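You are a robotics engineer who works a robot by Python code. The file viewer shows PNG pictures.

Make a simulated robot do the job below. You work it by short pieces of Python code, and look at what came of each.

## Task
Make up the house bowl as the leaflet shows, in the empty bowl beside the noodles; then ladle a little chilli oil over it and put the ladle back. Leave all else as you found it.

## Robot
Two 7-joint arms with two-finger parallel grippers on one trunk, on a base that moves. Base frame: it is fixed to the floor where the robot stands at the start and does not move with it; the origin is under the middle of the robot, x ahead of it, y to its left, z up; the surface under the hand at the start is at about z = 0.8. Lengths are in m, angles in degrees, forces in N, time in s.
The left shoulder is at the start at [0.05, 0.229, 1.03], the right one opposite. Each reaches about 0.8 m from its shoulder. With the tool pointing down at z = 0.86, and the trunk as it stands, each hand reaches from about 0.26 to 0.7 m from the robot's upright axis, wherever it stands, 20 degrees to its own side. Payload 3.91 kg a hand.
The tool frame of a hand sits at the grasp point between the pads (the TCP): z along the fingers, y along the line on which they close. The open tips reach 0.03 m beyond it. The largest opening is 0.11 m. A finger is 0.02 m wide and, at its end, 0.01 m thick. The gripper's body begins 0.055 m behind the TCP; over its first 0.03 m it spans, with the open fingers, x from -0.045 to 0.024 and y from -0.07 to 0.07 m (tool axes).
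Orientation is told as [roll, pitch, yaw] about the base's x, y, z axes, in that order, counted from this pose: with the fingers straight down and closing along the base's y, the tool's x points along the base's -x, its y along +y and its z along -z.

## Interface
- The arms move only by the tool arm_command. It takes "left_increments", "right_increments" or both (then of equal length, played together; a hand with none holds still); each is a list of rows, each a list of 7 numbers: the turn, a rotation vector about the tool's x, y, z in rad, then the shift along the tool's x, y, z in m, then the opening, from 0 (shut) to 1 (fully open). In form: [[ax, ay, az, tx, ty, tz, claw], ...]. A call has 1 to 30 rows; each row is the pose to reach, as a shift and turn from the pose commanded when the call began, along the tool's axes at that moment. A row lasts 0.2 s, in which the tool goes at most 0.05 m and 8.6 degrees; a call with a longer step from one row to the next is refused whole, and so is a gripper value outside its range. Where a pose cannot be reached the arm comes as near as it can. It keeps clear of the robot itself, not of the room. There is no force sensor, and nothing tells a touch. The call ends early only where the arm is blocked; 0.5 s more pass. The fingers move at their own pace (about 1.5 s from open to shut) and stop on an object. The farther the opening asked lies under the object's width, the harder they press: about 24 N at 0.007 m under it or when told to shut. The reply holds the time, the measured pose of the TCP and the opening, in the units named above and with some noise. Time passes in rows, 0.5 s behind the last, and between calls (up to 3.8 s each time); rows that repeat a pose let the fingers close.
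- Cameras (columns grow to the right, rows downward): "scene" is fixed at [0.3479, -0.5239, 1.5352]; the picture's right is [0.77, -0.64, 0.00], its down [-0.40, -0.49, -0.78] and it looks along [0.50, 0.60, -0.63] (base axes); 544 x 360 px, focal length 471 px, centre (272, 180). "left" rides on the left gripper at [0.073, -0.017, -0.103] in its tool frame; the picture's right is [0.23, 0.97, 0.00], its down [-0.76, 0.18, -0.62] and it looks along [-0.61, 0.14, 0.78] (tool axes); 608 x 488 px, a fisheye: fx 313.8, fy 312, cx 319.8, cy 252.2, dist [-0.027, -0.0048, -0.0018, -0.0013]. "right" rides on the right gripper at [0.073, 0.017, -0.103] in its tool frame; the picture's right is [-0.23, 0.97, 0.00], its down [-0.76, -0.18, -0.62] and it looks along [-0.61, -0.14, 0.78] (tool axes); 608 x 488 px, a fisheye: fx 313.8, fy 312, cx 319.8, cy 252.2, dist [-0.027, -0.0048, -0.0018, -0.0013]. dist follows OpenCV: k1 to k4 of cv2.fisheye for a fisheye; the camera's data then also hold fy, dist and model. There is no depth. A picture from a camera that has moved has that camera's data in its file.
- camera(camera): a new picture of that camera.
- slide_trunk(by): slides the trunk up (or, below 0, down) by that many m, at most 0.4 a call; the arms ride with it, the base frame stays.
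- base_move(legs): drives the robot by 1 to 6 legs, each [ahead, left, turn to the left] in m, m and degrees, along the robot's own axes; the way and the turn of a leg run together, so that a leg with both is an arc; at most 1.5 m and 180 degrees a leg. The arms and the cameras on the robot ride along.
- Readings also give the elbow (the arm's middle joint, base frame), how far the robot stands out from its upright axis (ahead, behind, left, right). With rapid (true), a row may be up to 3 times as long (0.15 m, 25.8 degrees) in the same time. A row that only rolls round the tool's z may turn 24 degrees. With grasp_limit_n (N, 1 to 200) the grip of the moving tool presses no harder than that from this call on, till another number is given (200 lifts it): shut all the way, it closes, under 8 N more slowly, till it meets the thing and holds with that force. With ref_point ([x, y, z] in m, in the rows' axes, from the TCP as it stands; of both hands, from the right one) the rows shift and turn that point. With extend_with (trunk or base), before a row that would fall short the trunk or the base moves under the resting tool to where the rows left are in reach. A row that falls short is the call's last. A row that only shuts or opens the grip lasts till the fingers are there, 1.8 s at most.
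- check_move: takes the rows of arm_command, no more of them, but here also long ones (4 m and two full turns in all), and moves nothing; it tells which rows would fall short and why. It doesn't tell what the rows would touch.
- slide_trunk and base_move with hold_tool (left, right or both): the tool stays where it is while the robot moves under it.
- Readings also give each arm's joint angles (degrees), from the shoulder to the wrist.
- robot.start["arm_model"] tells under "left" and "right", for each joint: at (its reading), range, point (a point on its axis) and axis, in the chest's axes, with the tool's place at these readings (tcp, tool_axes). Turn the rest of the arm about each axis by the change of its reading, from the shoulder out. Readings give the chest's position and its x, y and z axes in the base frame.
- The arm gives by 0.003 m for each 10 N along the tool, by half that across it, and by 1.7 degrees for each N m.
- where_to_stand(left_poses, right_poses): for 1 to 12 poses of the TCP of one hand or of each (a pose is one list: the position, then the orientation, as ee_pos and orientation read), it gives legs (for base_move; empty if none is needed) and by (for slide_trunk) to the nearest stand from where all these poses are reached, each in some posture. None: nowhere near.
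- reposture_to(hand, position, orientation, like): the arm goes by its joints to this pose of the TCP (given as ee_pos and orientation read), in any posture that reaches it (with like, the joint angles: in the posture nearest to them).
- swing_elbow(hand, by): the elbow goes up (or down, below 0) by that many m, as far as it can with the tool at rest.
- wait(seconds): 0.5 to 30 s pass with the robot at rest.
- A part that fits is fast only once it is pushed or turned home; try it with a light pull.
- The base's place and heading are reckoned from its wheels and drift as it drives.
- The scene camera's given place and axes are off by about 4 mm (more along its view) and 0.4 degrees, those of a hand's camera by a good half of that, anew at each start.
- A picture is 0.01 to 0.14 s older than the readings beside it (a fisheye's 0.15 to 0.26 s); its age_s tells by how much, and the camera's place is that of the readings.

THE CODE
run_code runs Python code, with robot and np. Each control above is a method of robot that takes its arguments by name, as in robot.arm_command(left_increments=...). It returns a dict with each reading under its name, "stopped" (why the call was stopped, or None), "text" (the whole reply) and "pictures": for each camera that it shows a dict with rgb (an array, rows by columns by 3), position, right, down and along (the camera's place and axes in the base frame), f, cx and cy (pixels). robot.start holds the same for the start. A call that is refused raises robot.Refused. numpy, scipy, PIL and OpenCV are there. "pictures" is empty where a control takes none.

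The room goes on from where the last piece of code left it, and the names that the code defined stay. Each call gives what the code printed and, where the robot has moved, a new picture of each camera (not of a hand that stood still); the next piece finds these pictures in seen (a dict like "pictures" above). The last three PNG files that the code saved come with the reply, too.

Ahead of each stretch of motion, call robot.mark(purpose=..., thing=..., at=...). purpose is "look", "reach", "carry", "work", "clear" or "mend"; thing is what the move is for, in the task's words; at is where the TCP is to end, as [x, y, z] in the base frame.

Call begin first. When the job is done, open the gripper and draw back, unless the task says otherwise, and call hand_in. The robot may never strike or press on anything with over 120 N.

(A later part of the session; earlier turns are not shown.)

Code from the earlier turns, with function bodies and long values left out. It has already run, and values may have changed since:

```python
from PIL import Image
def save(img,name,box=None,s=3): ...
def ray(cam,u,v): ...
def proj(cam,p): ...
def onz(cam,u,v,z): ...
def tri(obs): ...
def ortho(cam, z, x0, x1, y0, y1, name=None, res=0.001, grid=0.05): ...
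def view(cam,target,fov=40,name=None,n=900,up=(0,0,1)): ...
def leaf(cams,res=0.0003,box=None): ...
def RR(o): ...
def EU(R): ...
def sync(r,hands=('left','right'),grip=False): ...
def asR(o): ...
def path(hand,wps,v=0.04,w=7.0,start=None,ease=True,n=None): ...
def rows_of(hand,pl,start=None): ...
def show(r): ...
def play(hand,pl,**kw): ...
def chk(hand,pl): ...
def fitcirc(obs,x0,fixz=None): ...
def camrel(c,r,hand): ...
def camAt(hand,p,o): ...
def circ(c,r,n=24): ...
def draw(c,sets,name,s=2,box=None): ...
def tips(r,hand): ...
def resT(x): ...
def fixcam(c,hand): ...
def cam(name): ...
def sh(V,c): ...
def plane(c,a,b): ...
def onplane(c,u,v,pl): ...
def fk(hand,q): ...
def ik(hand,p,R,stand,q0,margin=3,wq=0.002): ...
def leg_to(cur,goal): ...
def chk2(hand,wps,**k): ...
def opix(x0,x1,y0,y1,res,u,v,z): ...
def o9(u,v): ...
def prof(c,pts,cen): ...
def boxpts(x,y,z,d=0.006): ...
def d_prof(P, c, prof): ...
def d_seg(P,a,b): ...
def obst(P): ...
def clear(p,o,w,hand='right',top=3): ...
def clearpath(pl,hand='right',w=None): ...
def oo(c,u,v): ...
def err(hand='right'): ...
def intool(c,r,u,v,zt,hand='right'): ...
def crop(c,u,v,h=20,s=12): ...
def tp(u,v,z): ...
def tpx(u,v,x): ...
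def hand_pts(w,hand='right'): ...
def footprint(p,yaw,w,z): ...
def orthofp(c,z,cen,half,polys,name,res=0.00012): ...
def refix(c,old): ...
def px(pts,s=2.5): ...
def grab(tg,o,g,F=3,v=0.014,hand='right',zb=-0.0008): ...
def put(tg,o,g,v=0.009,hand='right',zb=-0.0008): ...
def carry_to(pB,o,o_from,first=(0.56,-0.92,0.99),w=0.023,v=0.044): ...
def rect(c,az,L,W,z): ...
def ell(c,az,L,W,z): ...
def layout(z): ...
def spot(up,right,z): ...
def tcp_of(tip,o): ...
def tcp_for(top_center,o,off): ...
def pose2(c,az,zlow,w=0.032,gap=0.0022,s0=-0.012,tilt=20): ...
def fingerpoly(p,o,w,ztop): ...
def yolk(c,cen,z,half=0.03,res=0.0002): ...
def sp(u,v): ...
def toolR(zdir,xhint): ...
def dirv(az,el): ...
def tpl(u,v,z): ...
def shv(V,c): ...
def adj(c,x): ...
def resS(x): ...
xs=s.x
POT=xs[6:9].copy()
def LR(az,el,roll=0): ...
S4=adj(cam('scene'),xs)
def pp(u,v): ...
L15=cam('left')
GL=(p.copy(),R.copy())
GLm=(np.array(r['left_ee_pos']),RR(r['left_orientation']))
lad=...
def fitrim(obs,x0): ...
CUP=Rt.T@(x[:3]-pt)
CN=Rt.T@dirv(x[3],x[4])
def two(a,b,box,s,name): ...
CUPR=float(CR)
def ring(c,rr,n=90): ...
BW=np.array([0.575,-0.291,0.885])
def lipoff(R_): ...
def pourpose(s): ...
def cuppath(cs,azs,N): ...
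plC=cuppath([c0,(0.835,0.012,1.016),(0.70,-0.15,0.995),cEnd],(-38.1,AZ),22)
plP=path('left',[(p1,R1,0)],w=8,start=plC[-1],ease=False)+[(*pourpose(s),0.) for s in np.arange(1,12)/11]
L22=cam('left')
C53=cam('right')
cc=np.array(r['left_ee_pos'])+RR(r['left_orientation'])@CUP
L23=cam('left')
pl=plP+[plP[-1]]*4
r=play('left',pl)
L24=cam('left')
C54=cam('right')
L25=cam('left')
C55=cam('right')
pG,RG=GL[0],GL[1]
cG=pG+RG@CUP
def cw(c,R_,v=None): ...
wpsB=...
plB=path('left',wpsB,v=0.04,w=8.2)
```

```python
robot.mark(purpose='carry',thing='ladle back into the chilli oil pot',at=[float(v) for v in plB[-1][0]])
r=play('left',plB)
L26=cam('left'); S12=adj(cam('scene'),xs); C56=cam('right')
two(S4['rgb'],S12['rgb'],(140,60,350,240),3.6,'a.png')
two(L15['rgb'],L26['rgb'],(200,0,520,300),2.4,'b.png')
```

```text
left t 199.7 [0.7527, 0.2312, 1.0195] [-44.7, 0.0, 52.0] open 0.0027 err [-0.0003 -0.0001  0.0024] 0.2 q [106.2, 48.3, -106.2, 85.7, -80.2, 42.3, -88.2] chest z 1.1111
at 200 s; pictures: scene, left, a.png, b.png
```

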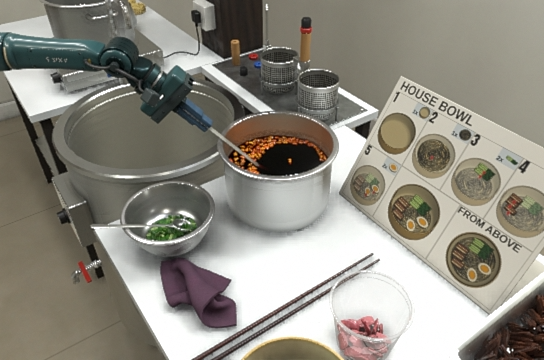

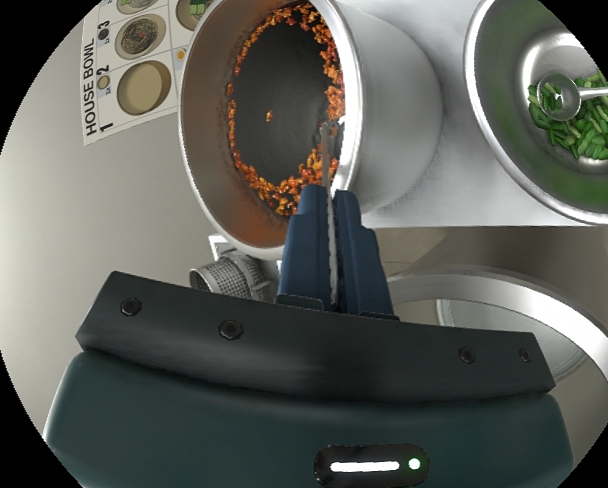

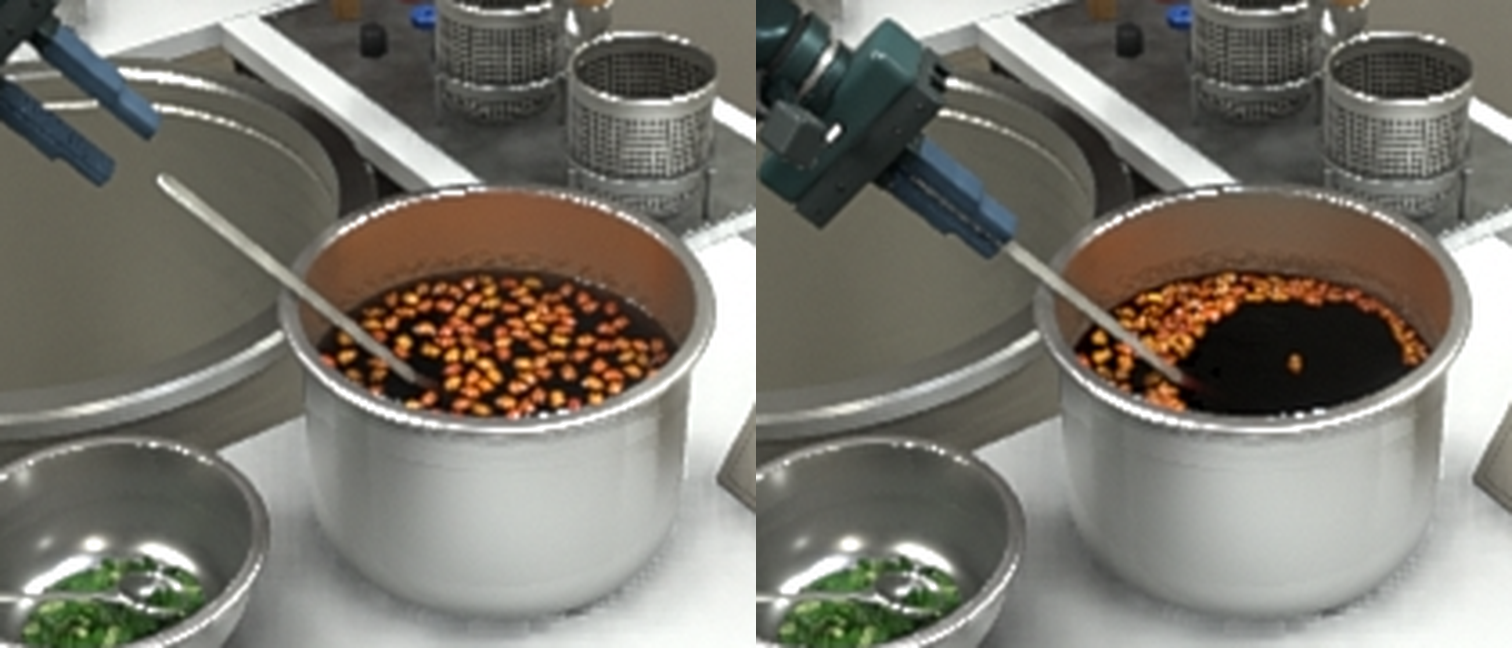

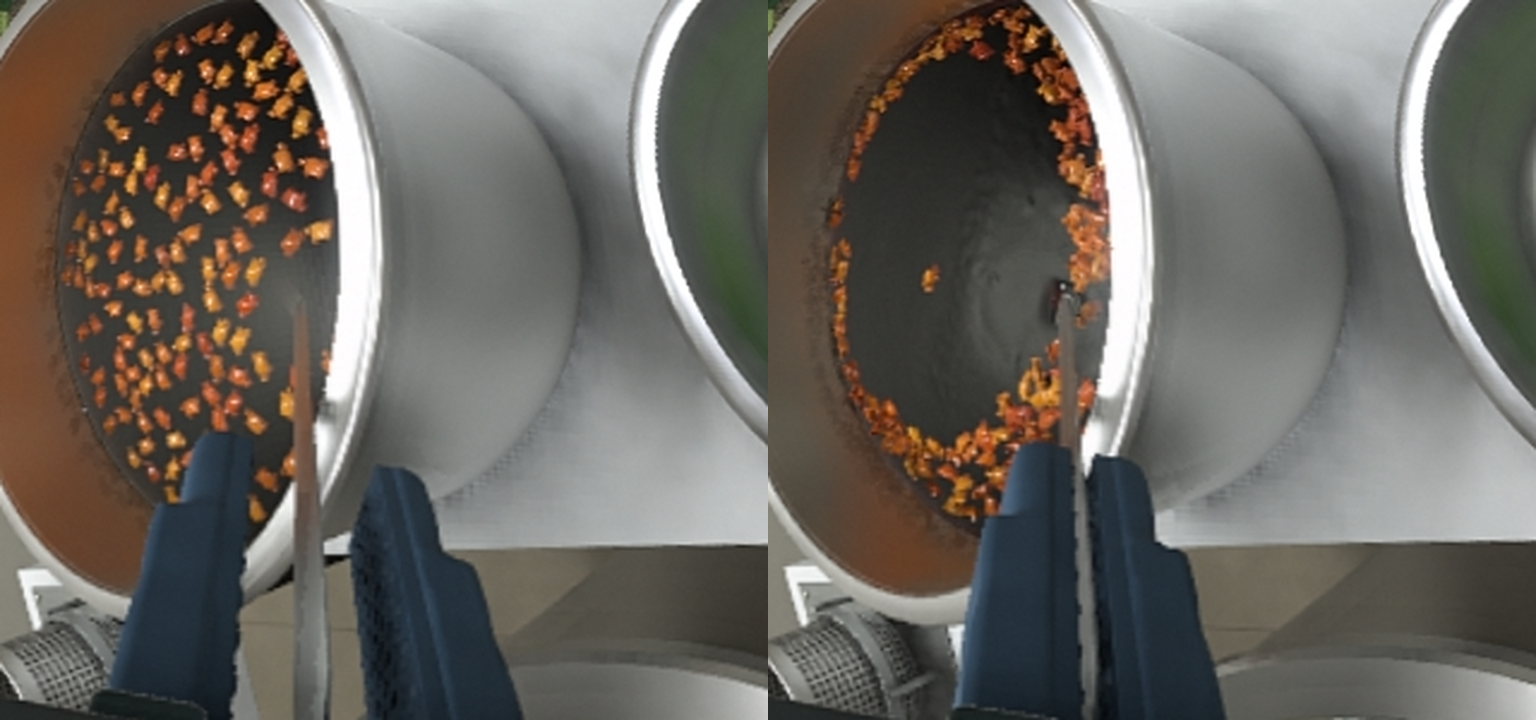

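```python
pS_=pG+[0,0,0.0002]
pW=pS_-RG[:,2]*0.095
pE=pW+np.array([-0.085,0.02,0.025])
wps=[(pW,RG,0.32,0.03),(pE,RG,0.8,0.04)]
robot.mark(purpose='clear',thing='ladle',at=[float(v) for v in pE])
st=(pS_,RG,0.3)
pl=[(pS_,RG,0.),st]+path('left',wps,start=st)
print(robot.check_move(left_increments=rows_of('left',pl))['text'])
r=play('left',pl)
L27=cam('left'); S13=adj(cam('scene'),xs); C57=cam('right')
two(S4['rgb'],S13['rgb'],(140,60,350,240),3.6,'a.png')
save(C57['rgb'],'b.png',(470,70,608,270),5)
```

```text
every row is in reach
left t 203.2 [0.615, 0.2917, 1.1096] [-44.7, 0.4, 51.9] open 0.0874 err [-0.0006 -0.0006  0.0011] 0.4 q [123.6, 72.4, -103.8, 112.8, -78.6, 58.6, -82.5] chest z 1.1133
at 203 s; pictures: scene, left, a.png, b.png
```

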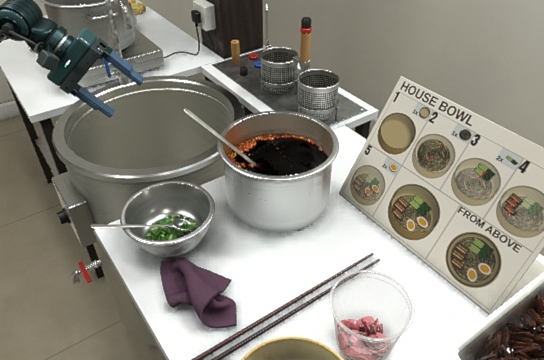

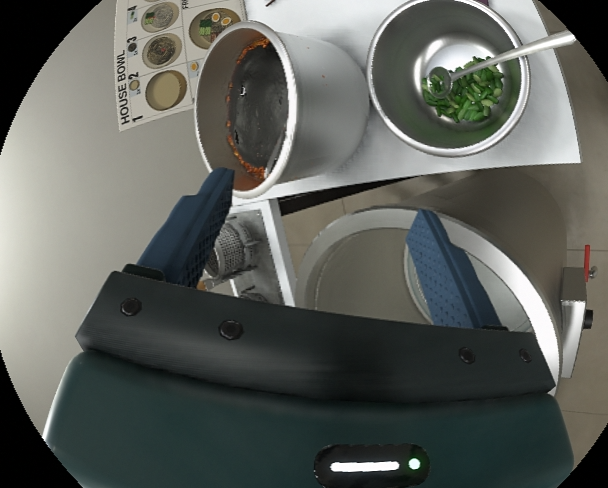

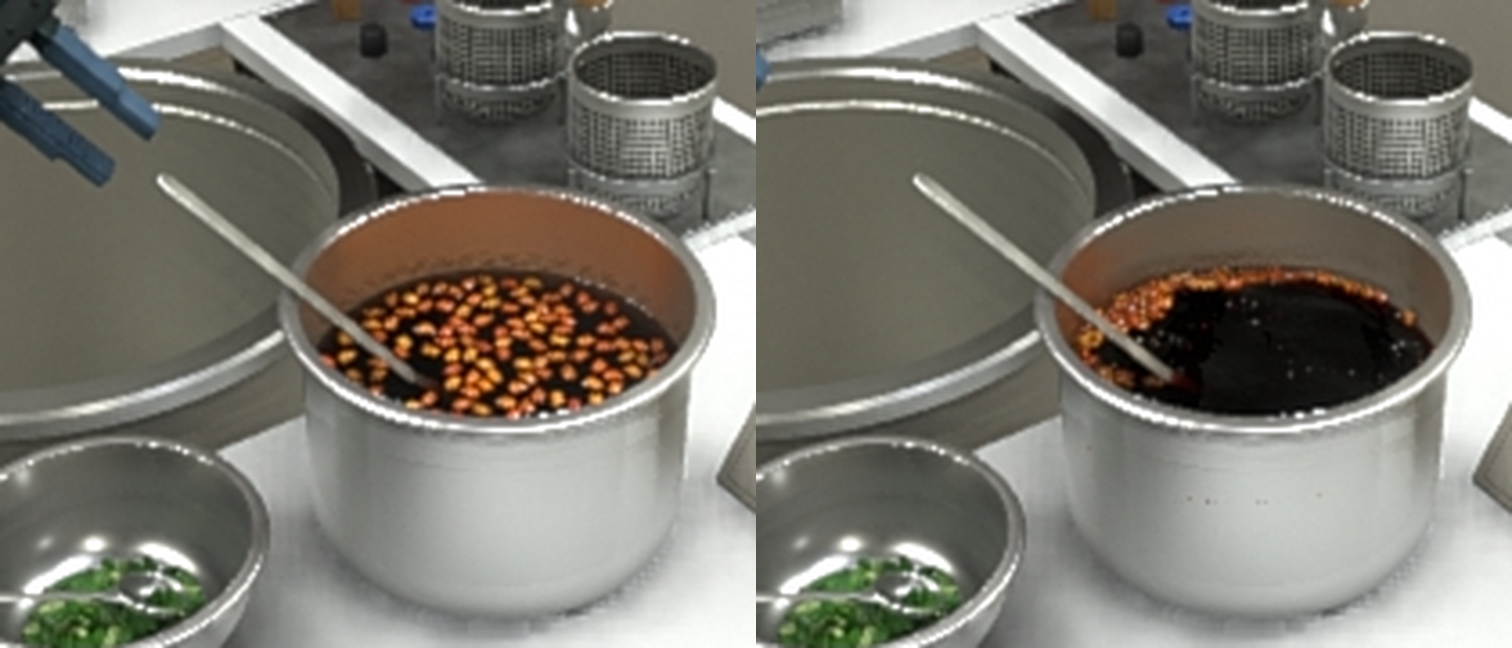

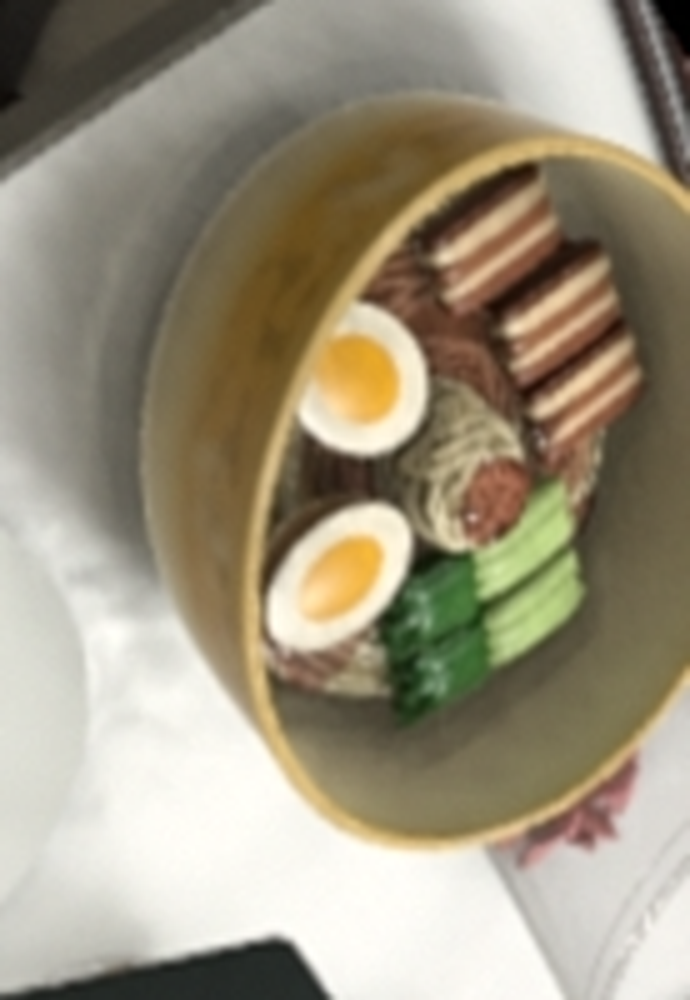

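```python
L28=cam('left'); S14=adj(cam('scene'),xs); C58=cam('right')
S0=robot.start['pictures']['scene']['rgb']
im=Image.new('RGB',(1360,1800)); im.paste(Image.fromarray(S0).resize((1360,900),Image.LANCZOS),(0,0)); im.paste(Image.fromarray(S14['rgb']).resize((1360,900),Image.LANCZOS),(0,900)); im.save('a.png')
save(C58['rgb'],'b.png',None,2)
save(L28['rgb'],'c.png',(110,0,608,260),3)
```

```text
at 207 s; pictures: a.png, b.png, c.png
```

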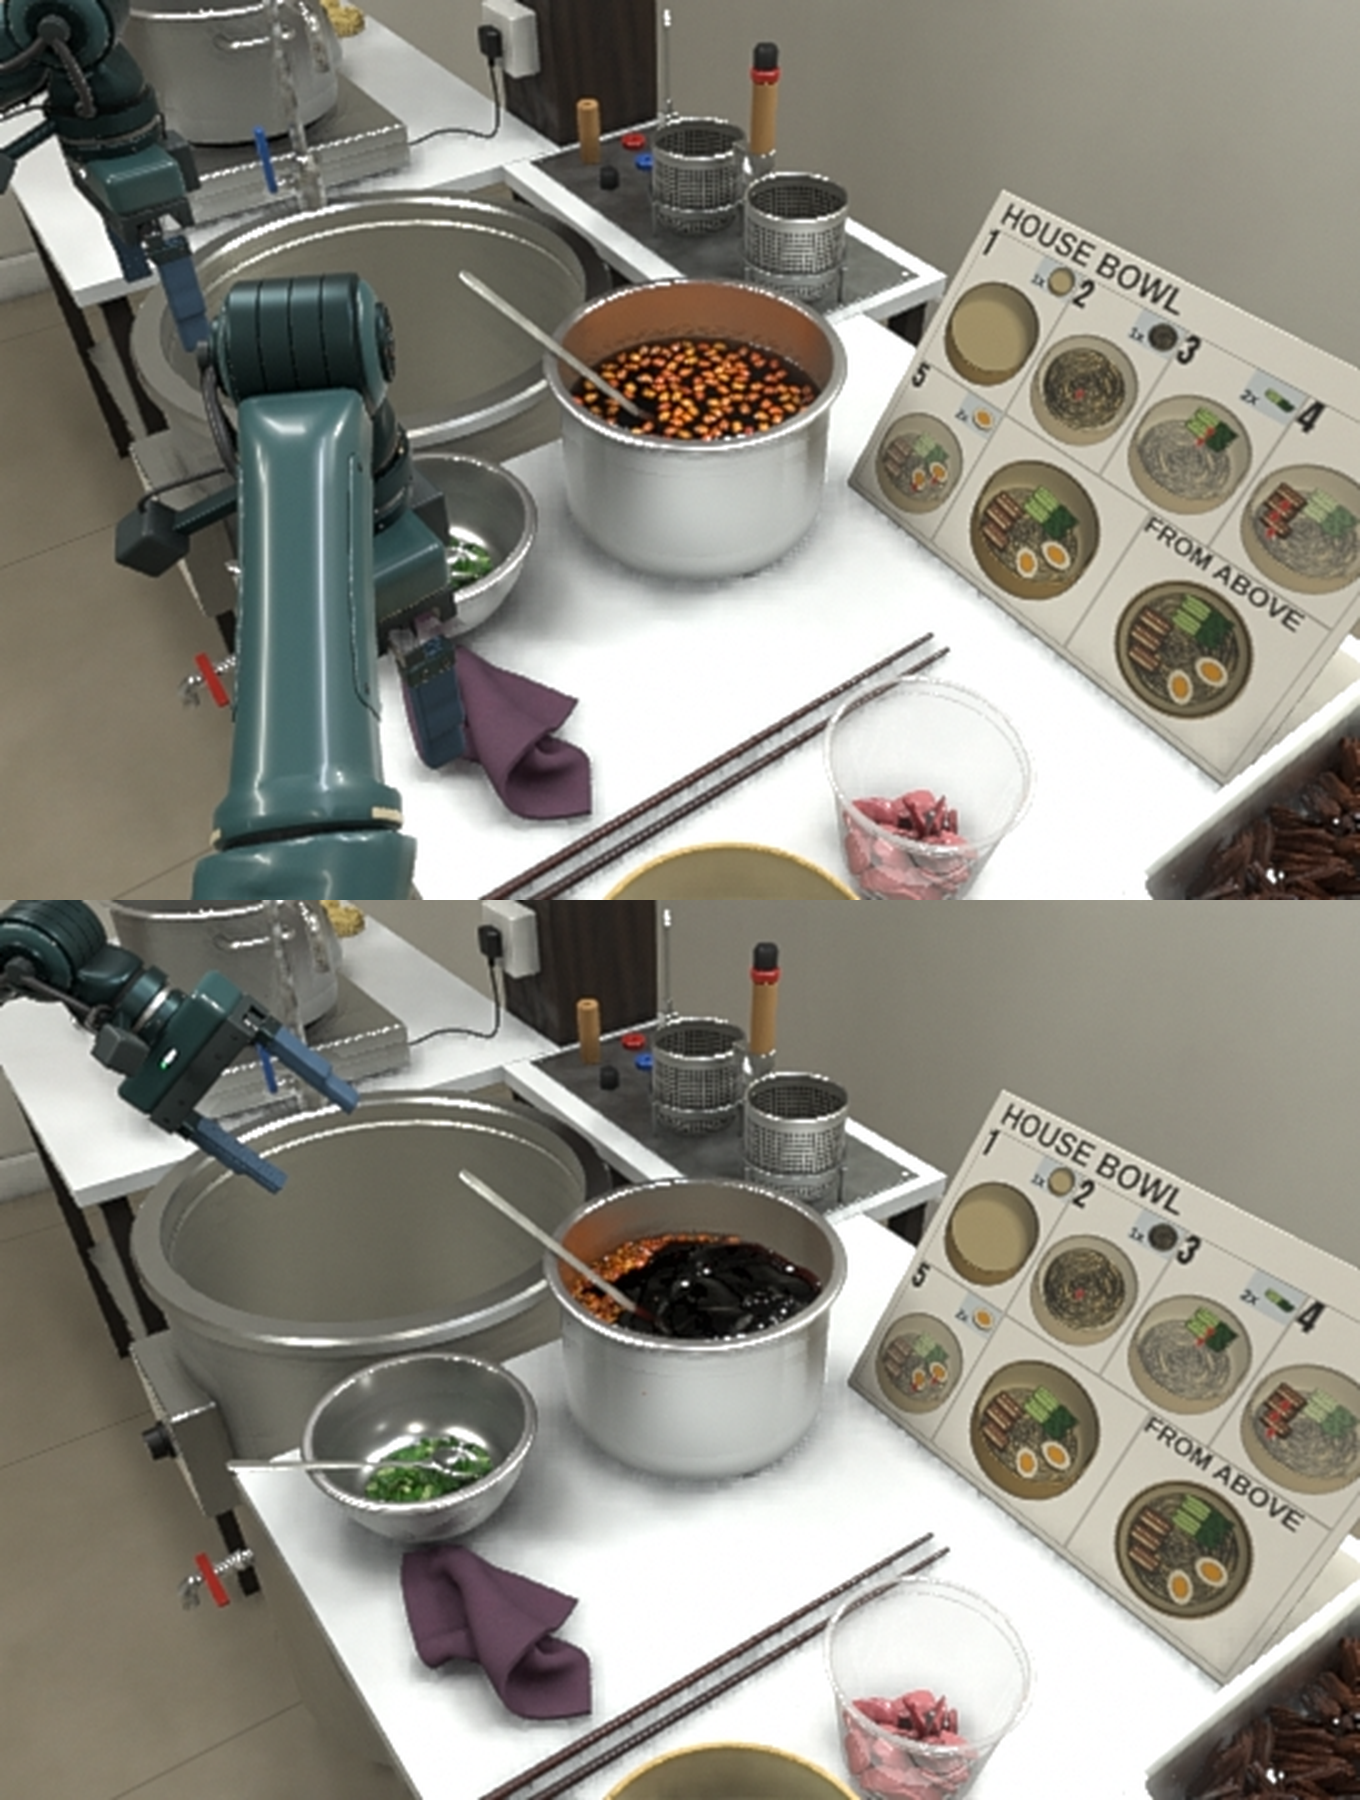

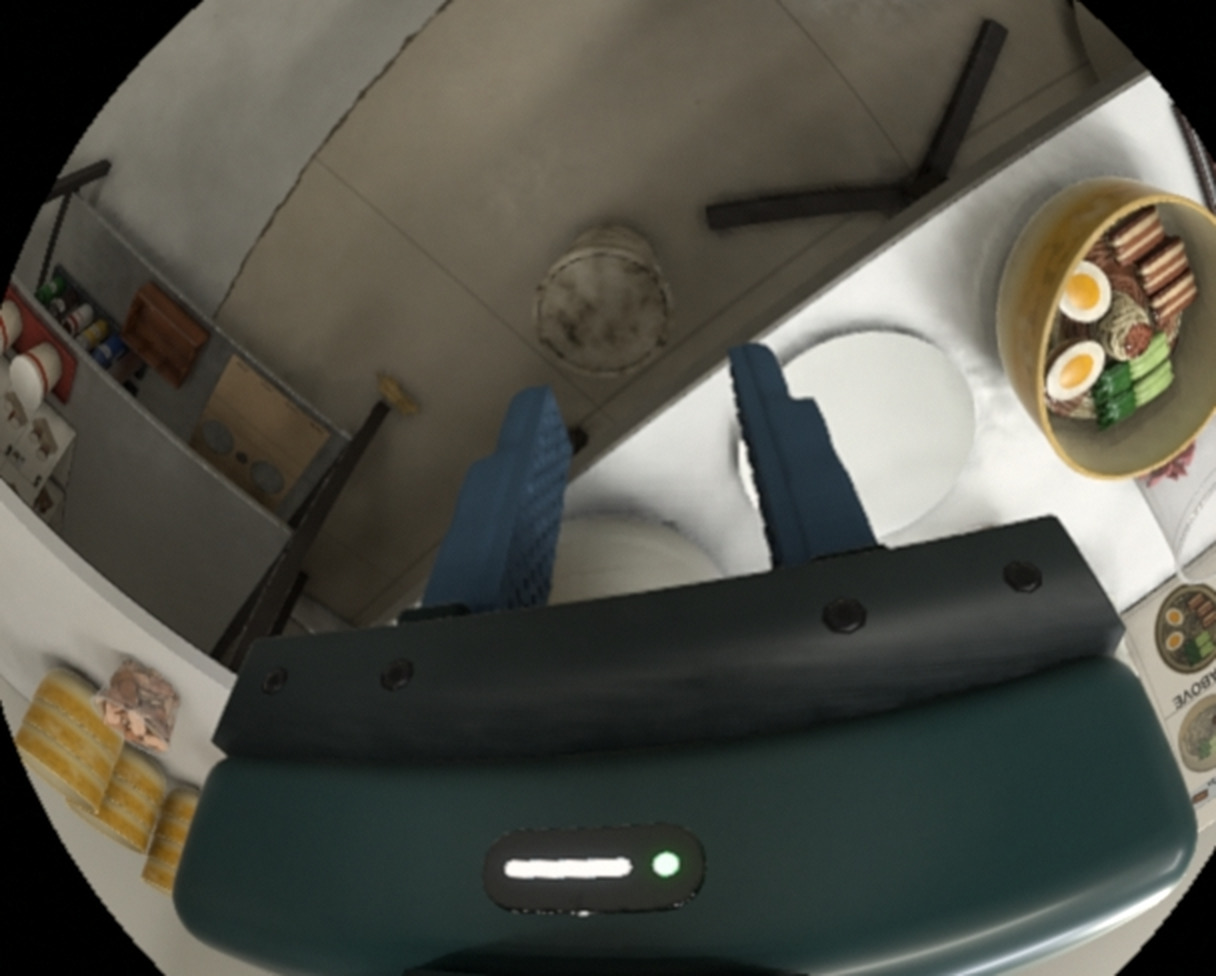

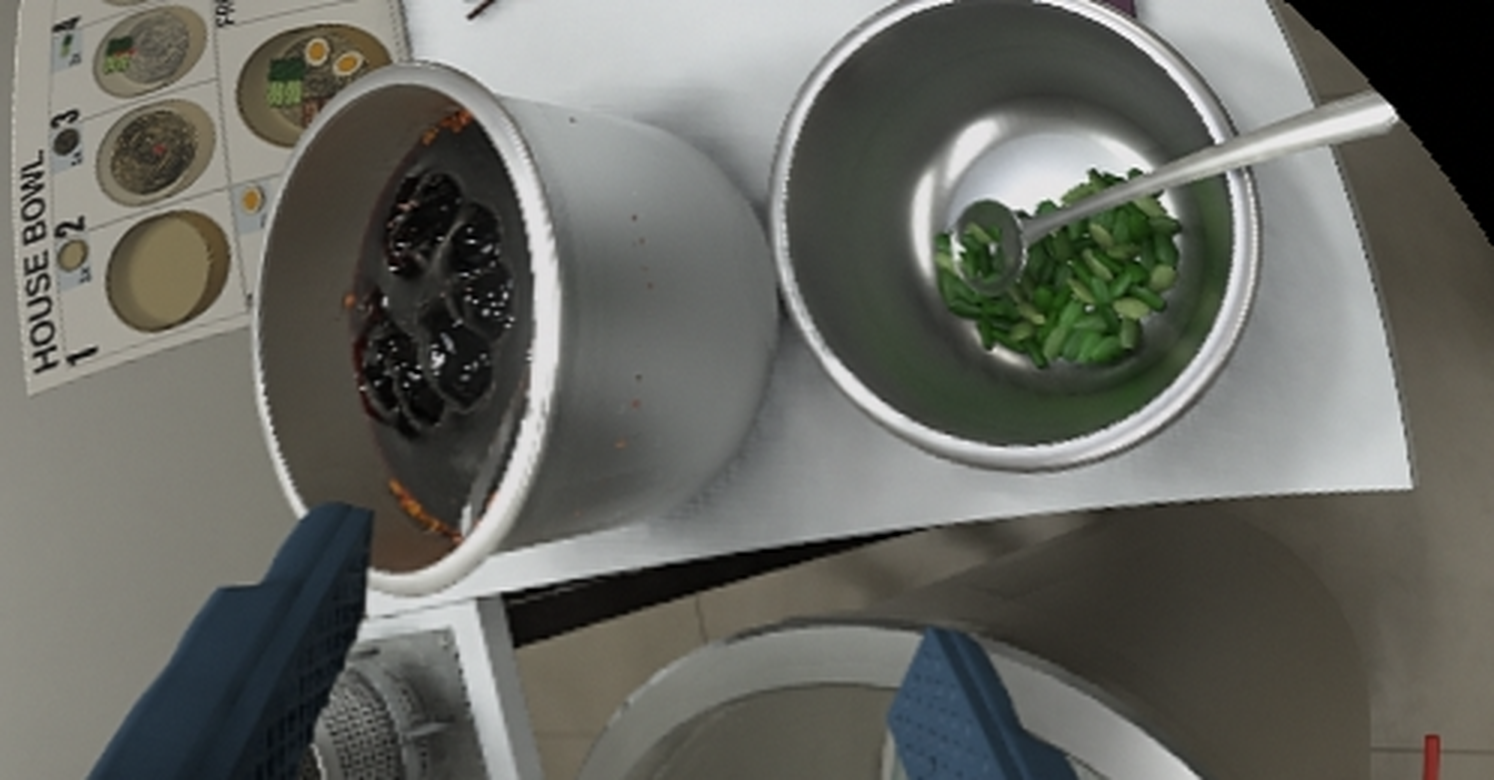

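```python
L29=cam('left'); S15=adj(cam('scene'),xs)
two(S14['rgb'],S15['rgb'],(175,90,360,245),4.2,'a.png')
two(L28['rgb'],L29['rgb'],(180,0,400,220),3.5,'b.png')
```

```text
at 211 s; pictures: a.png, b.png
```

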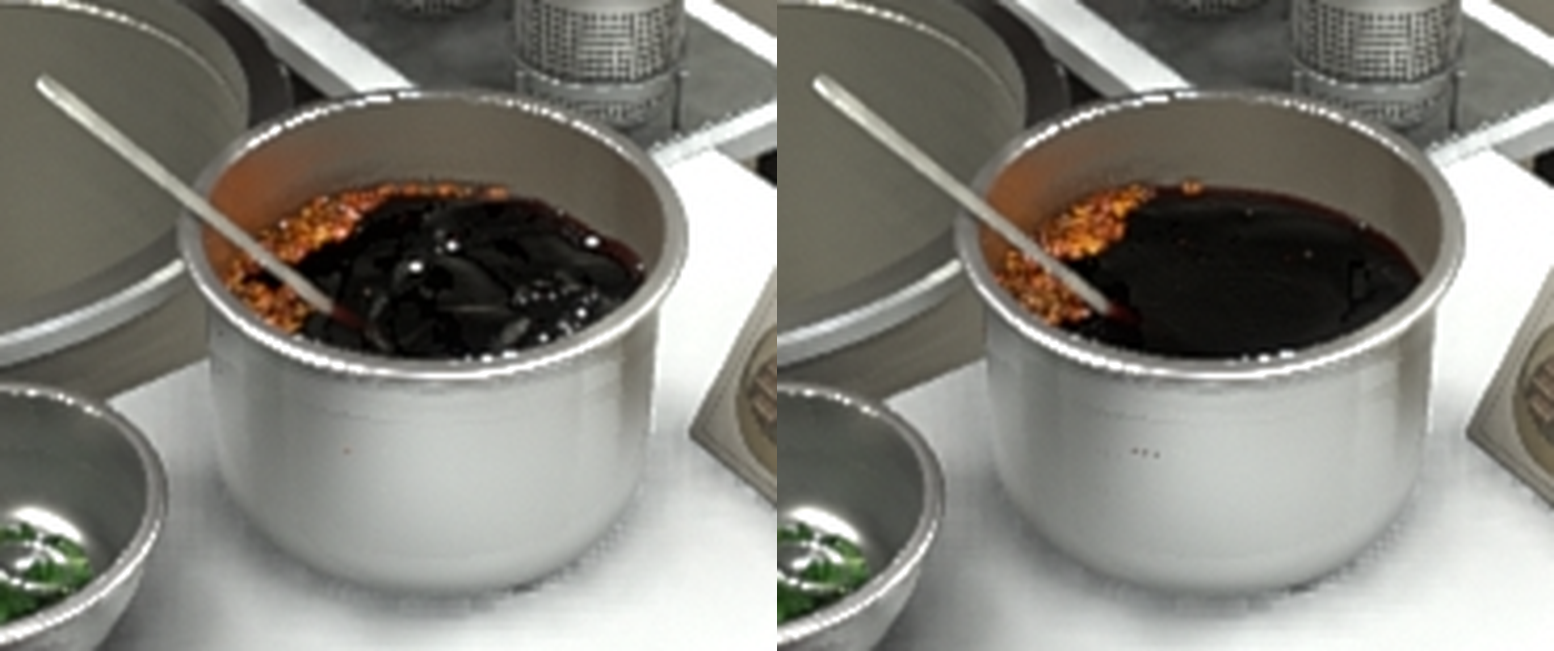

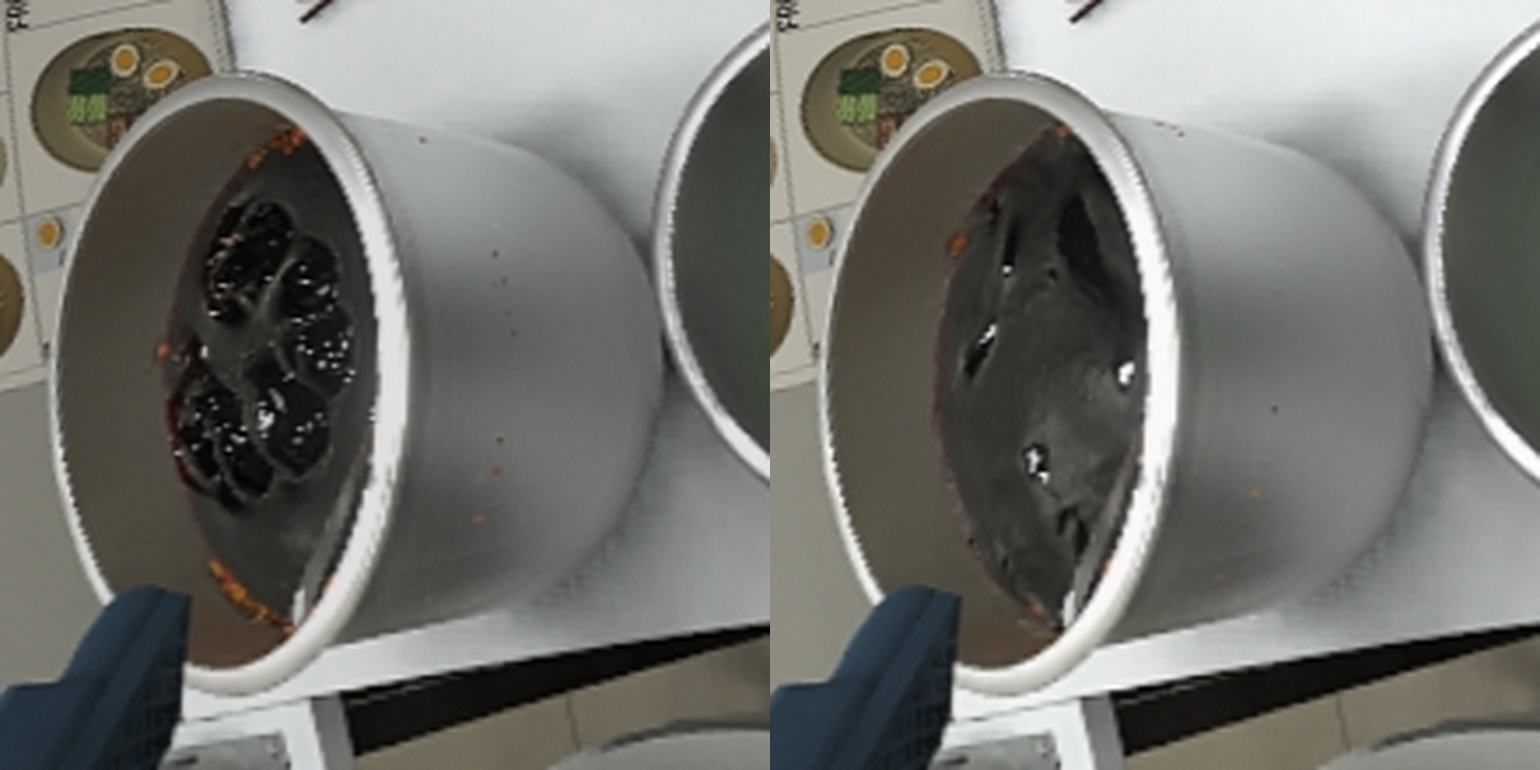

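Request:
hand_in()

```text
Handed in.
```

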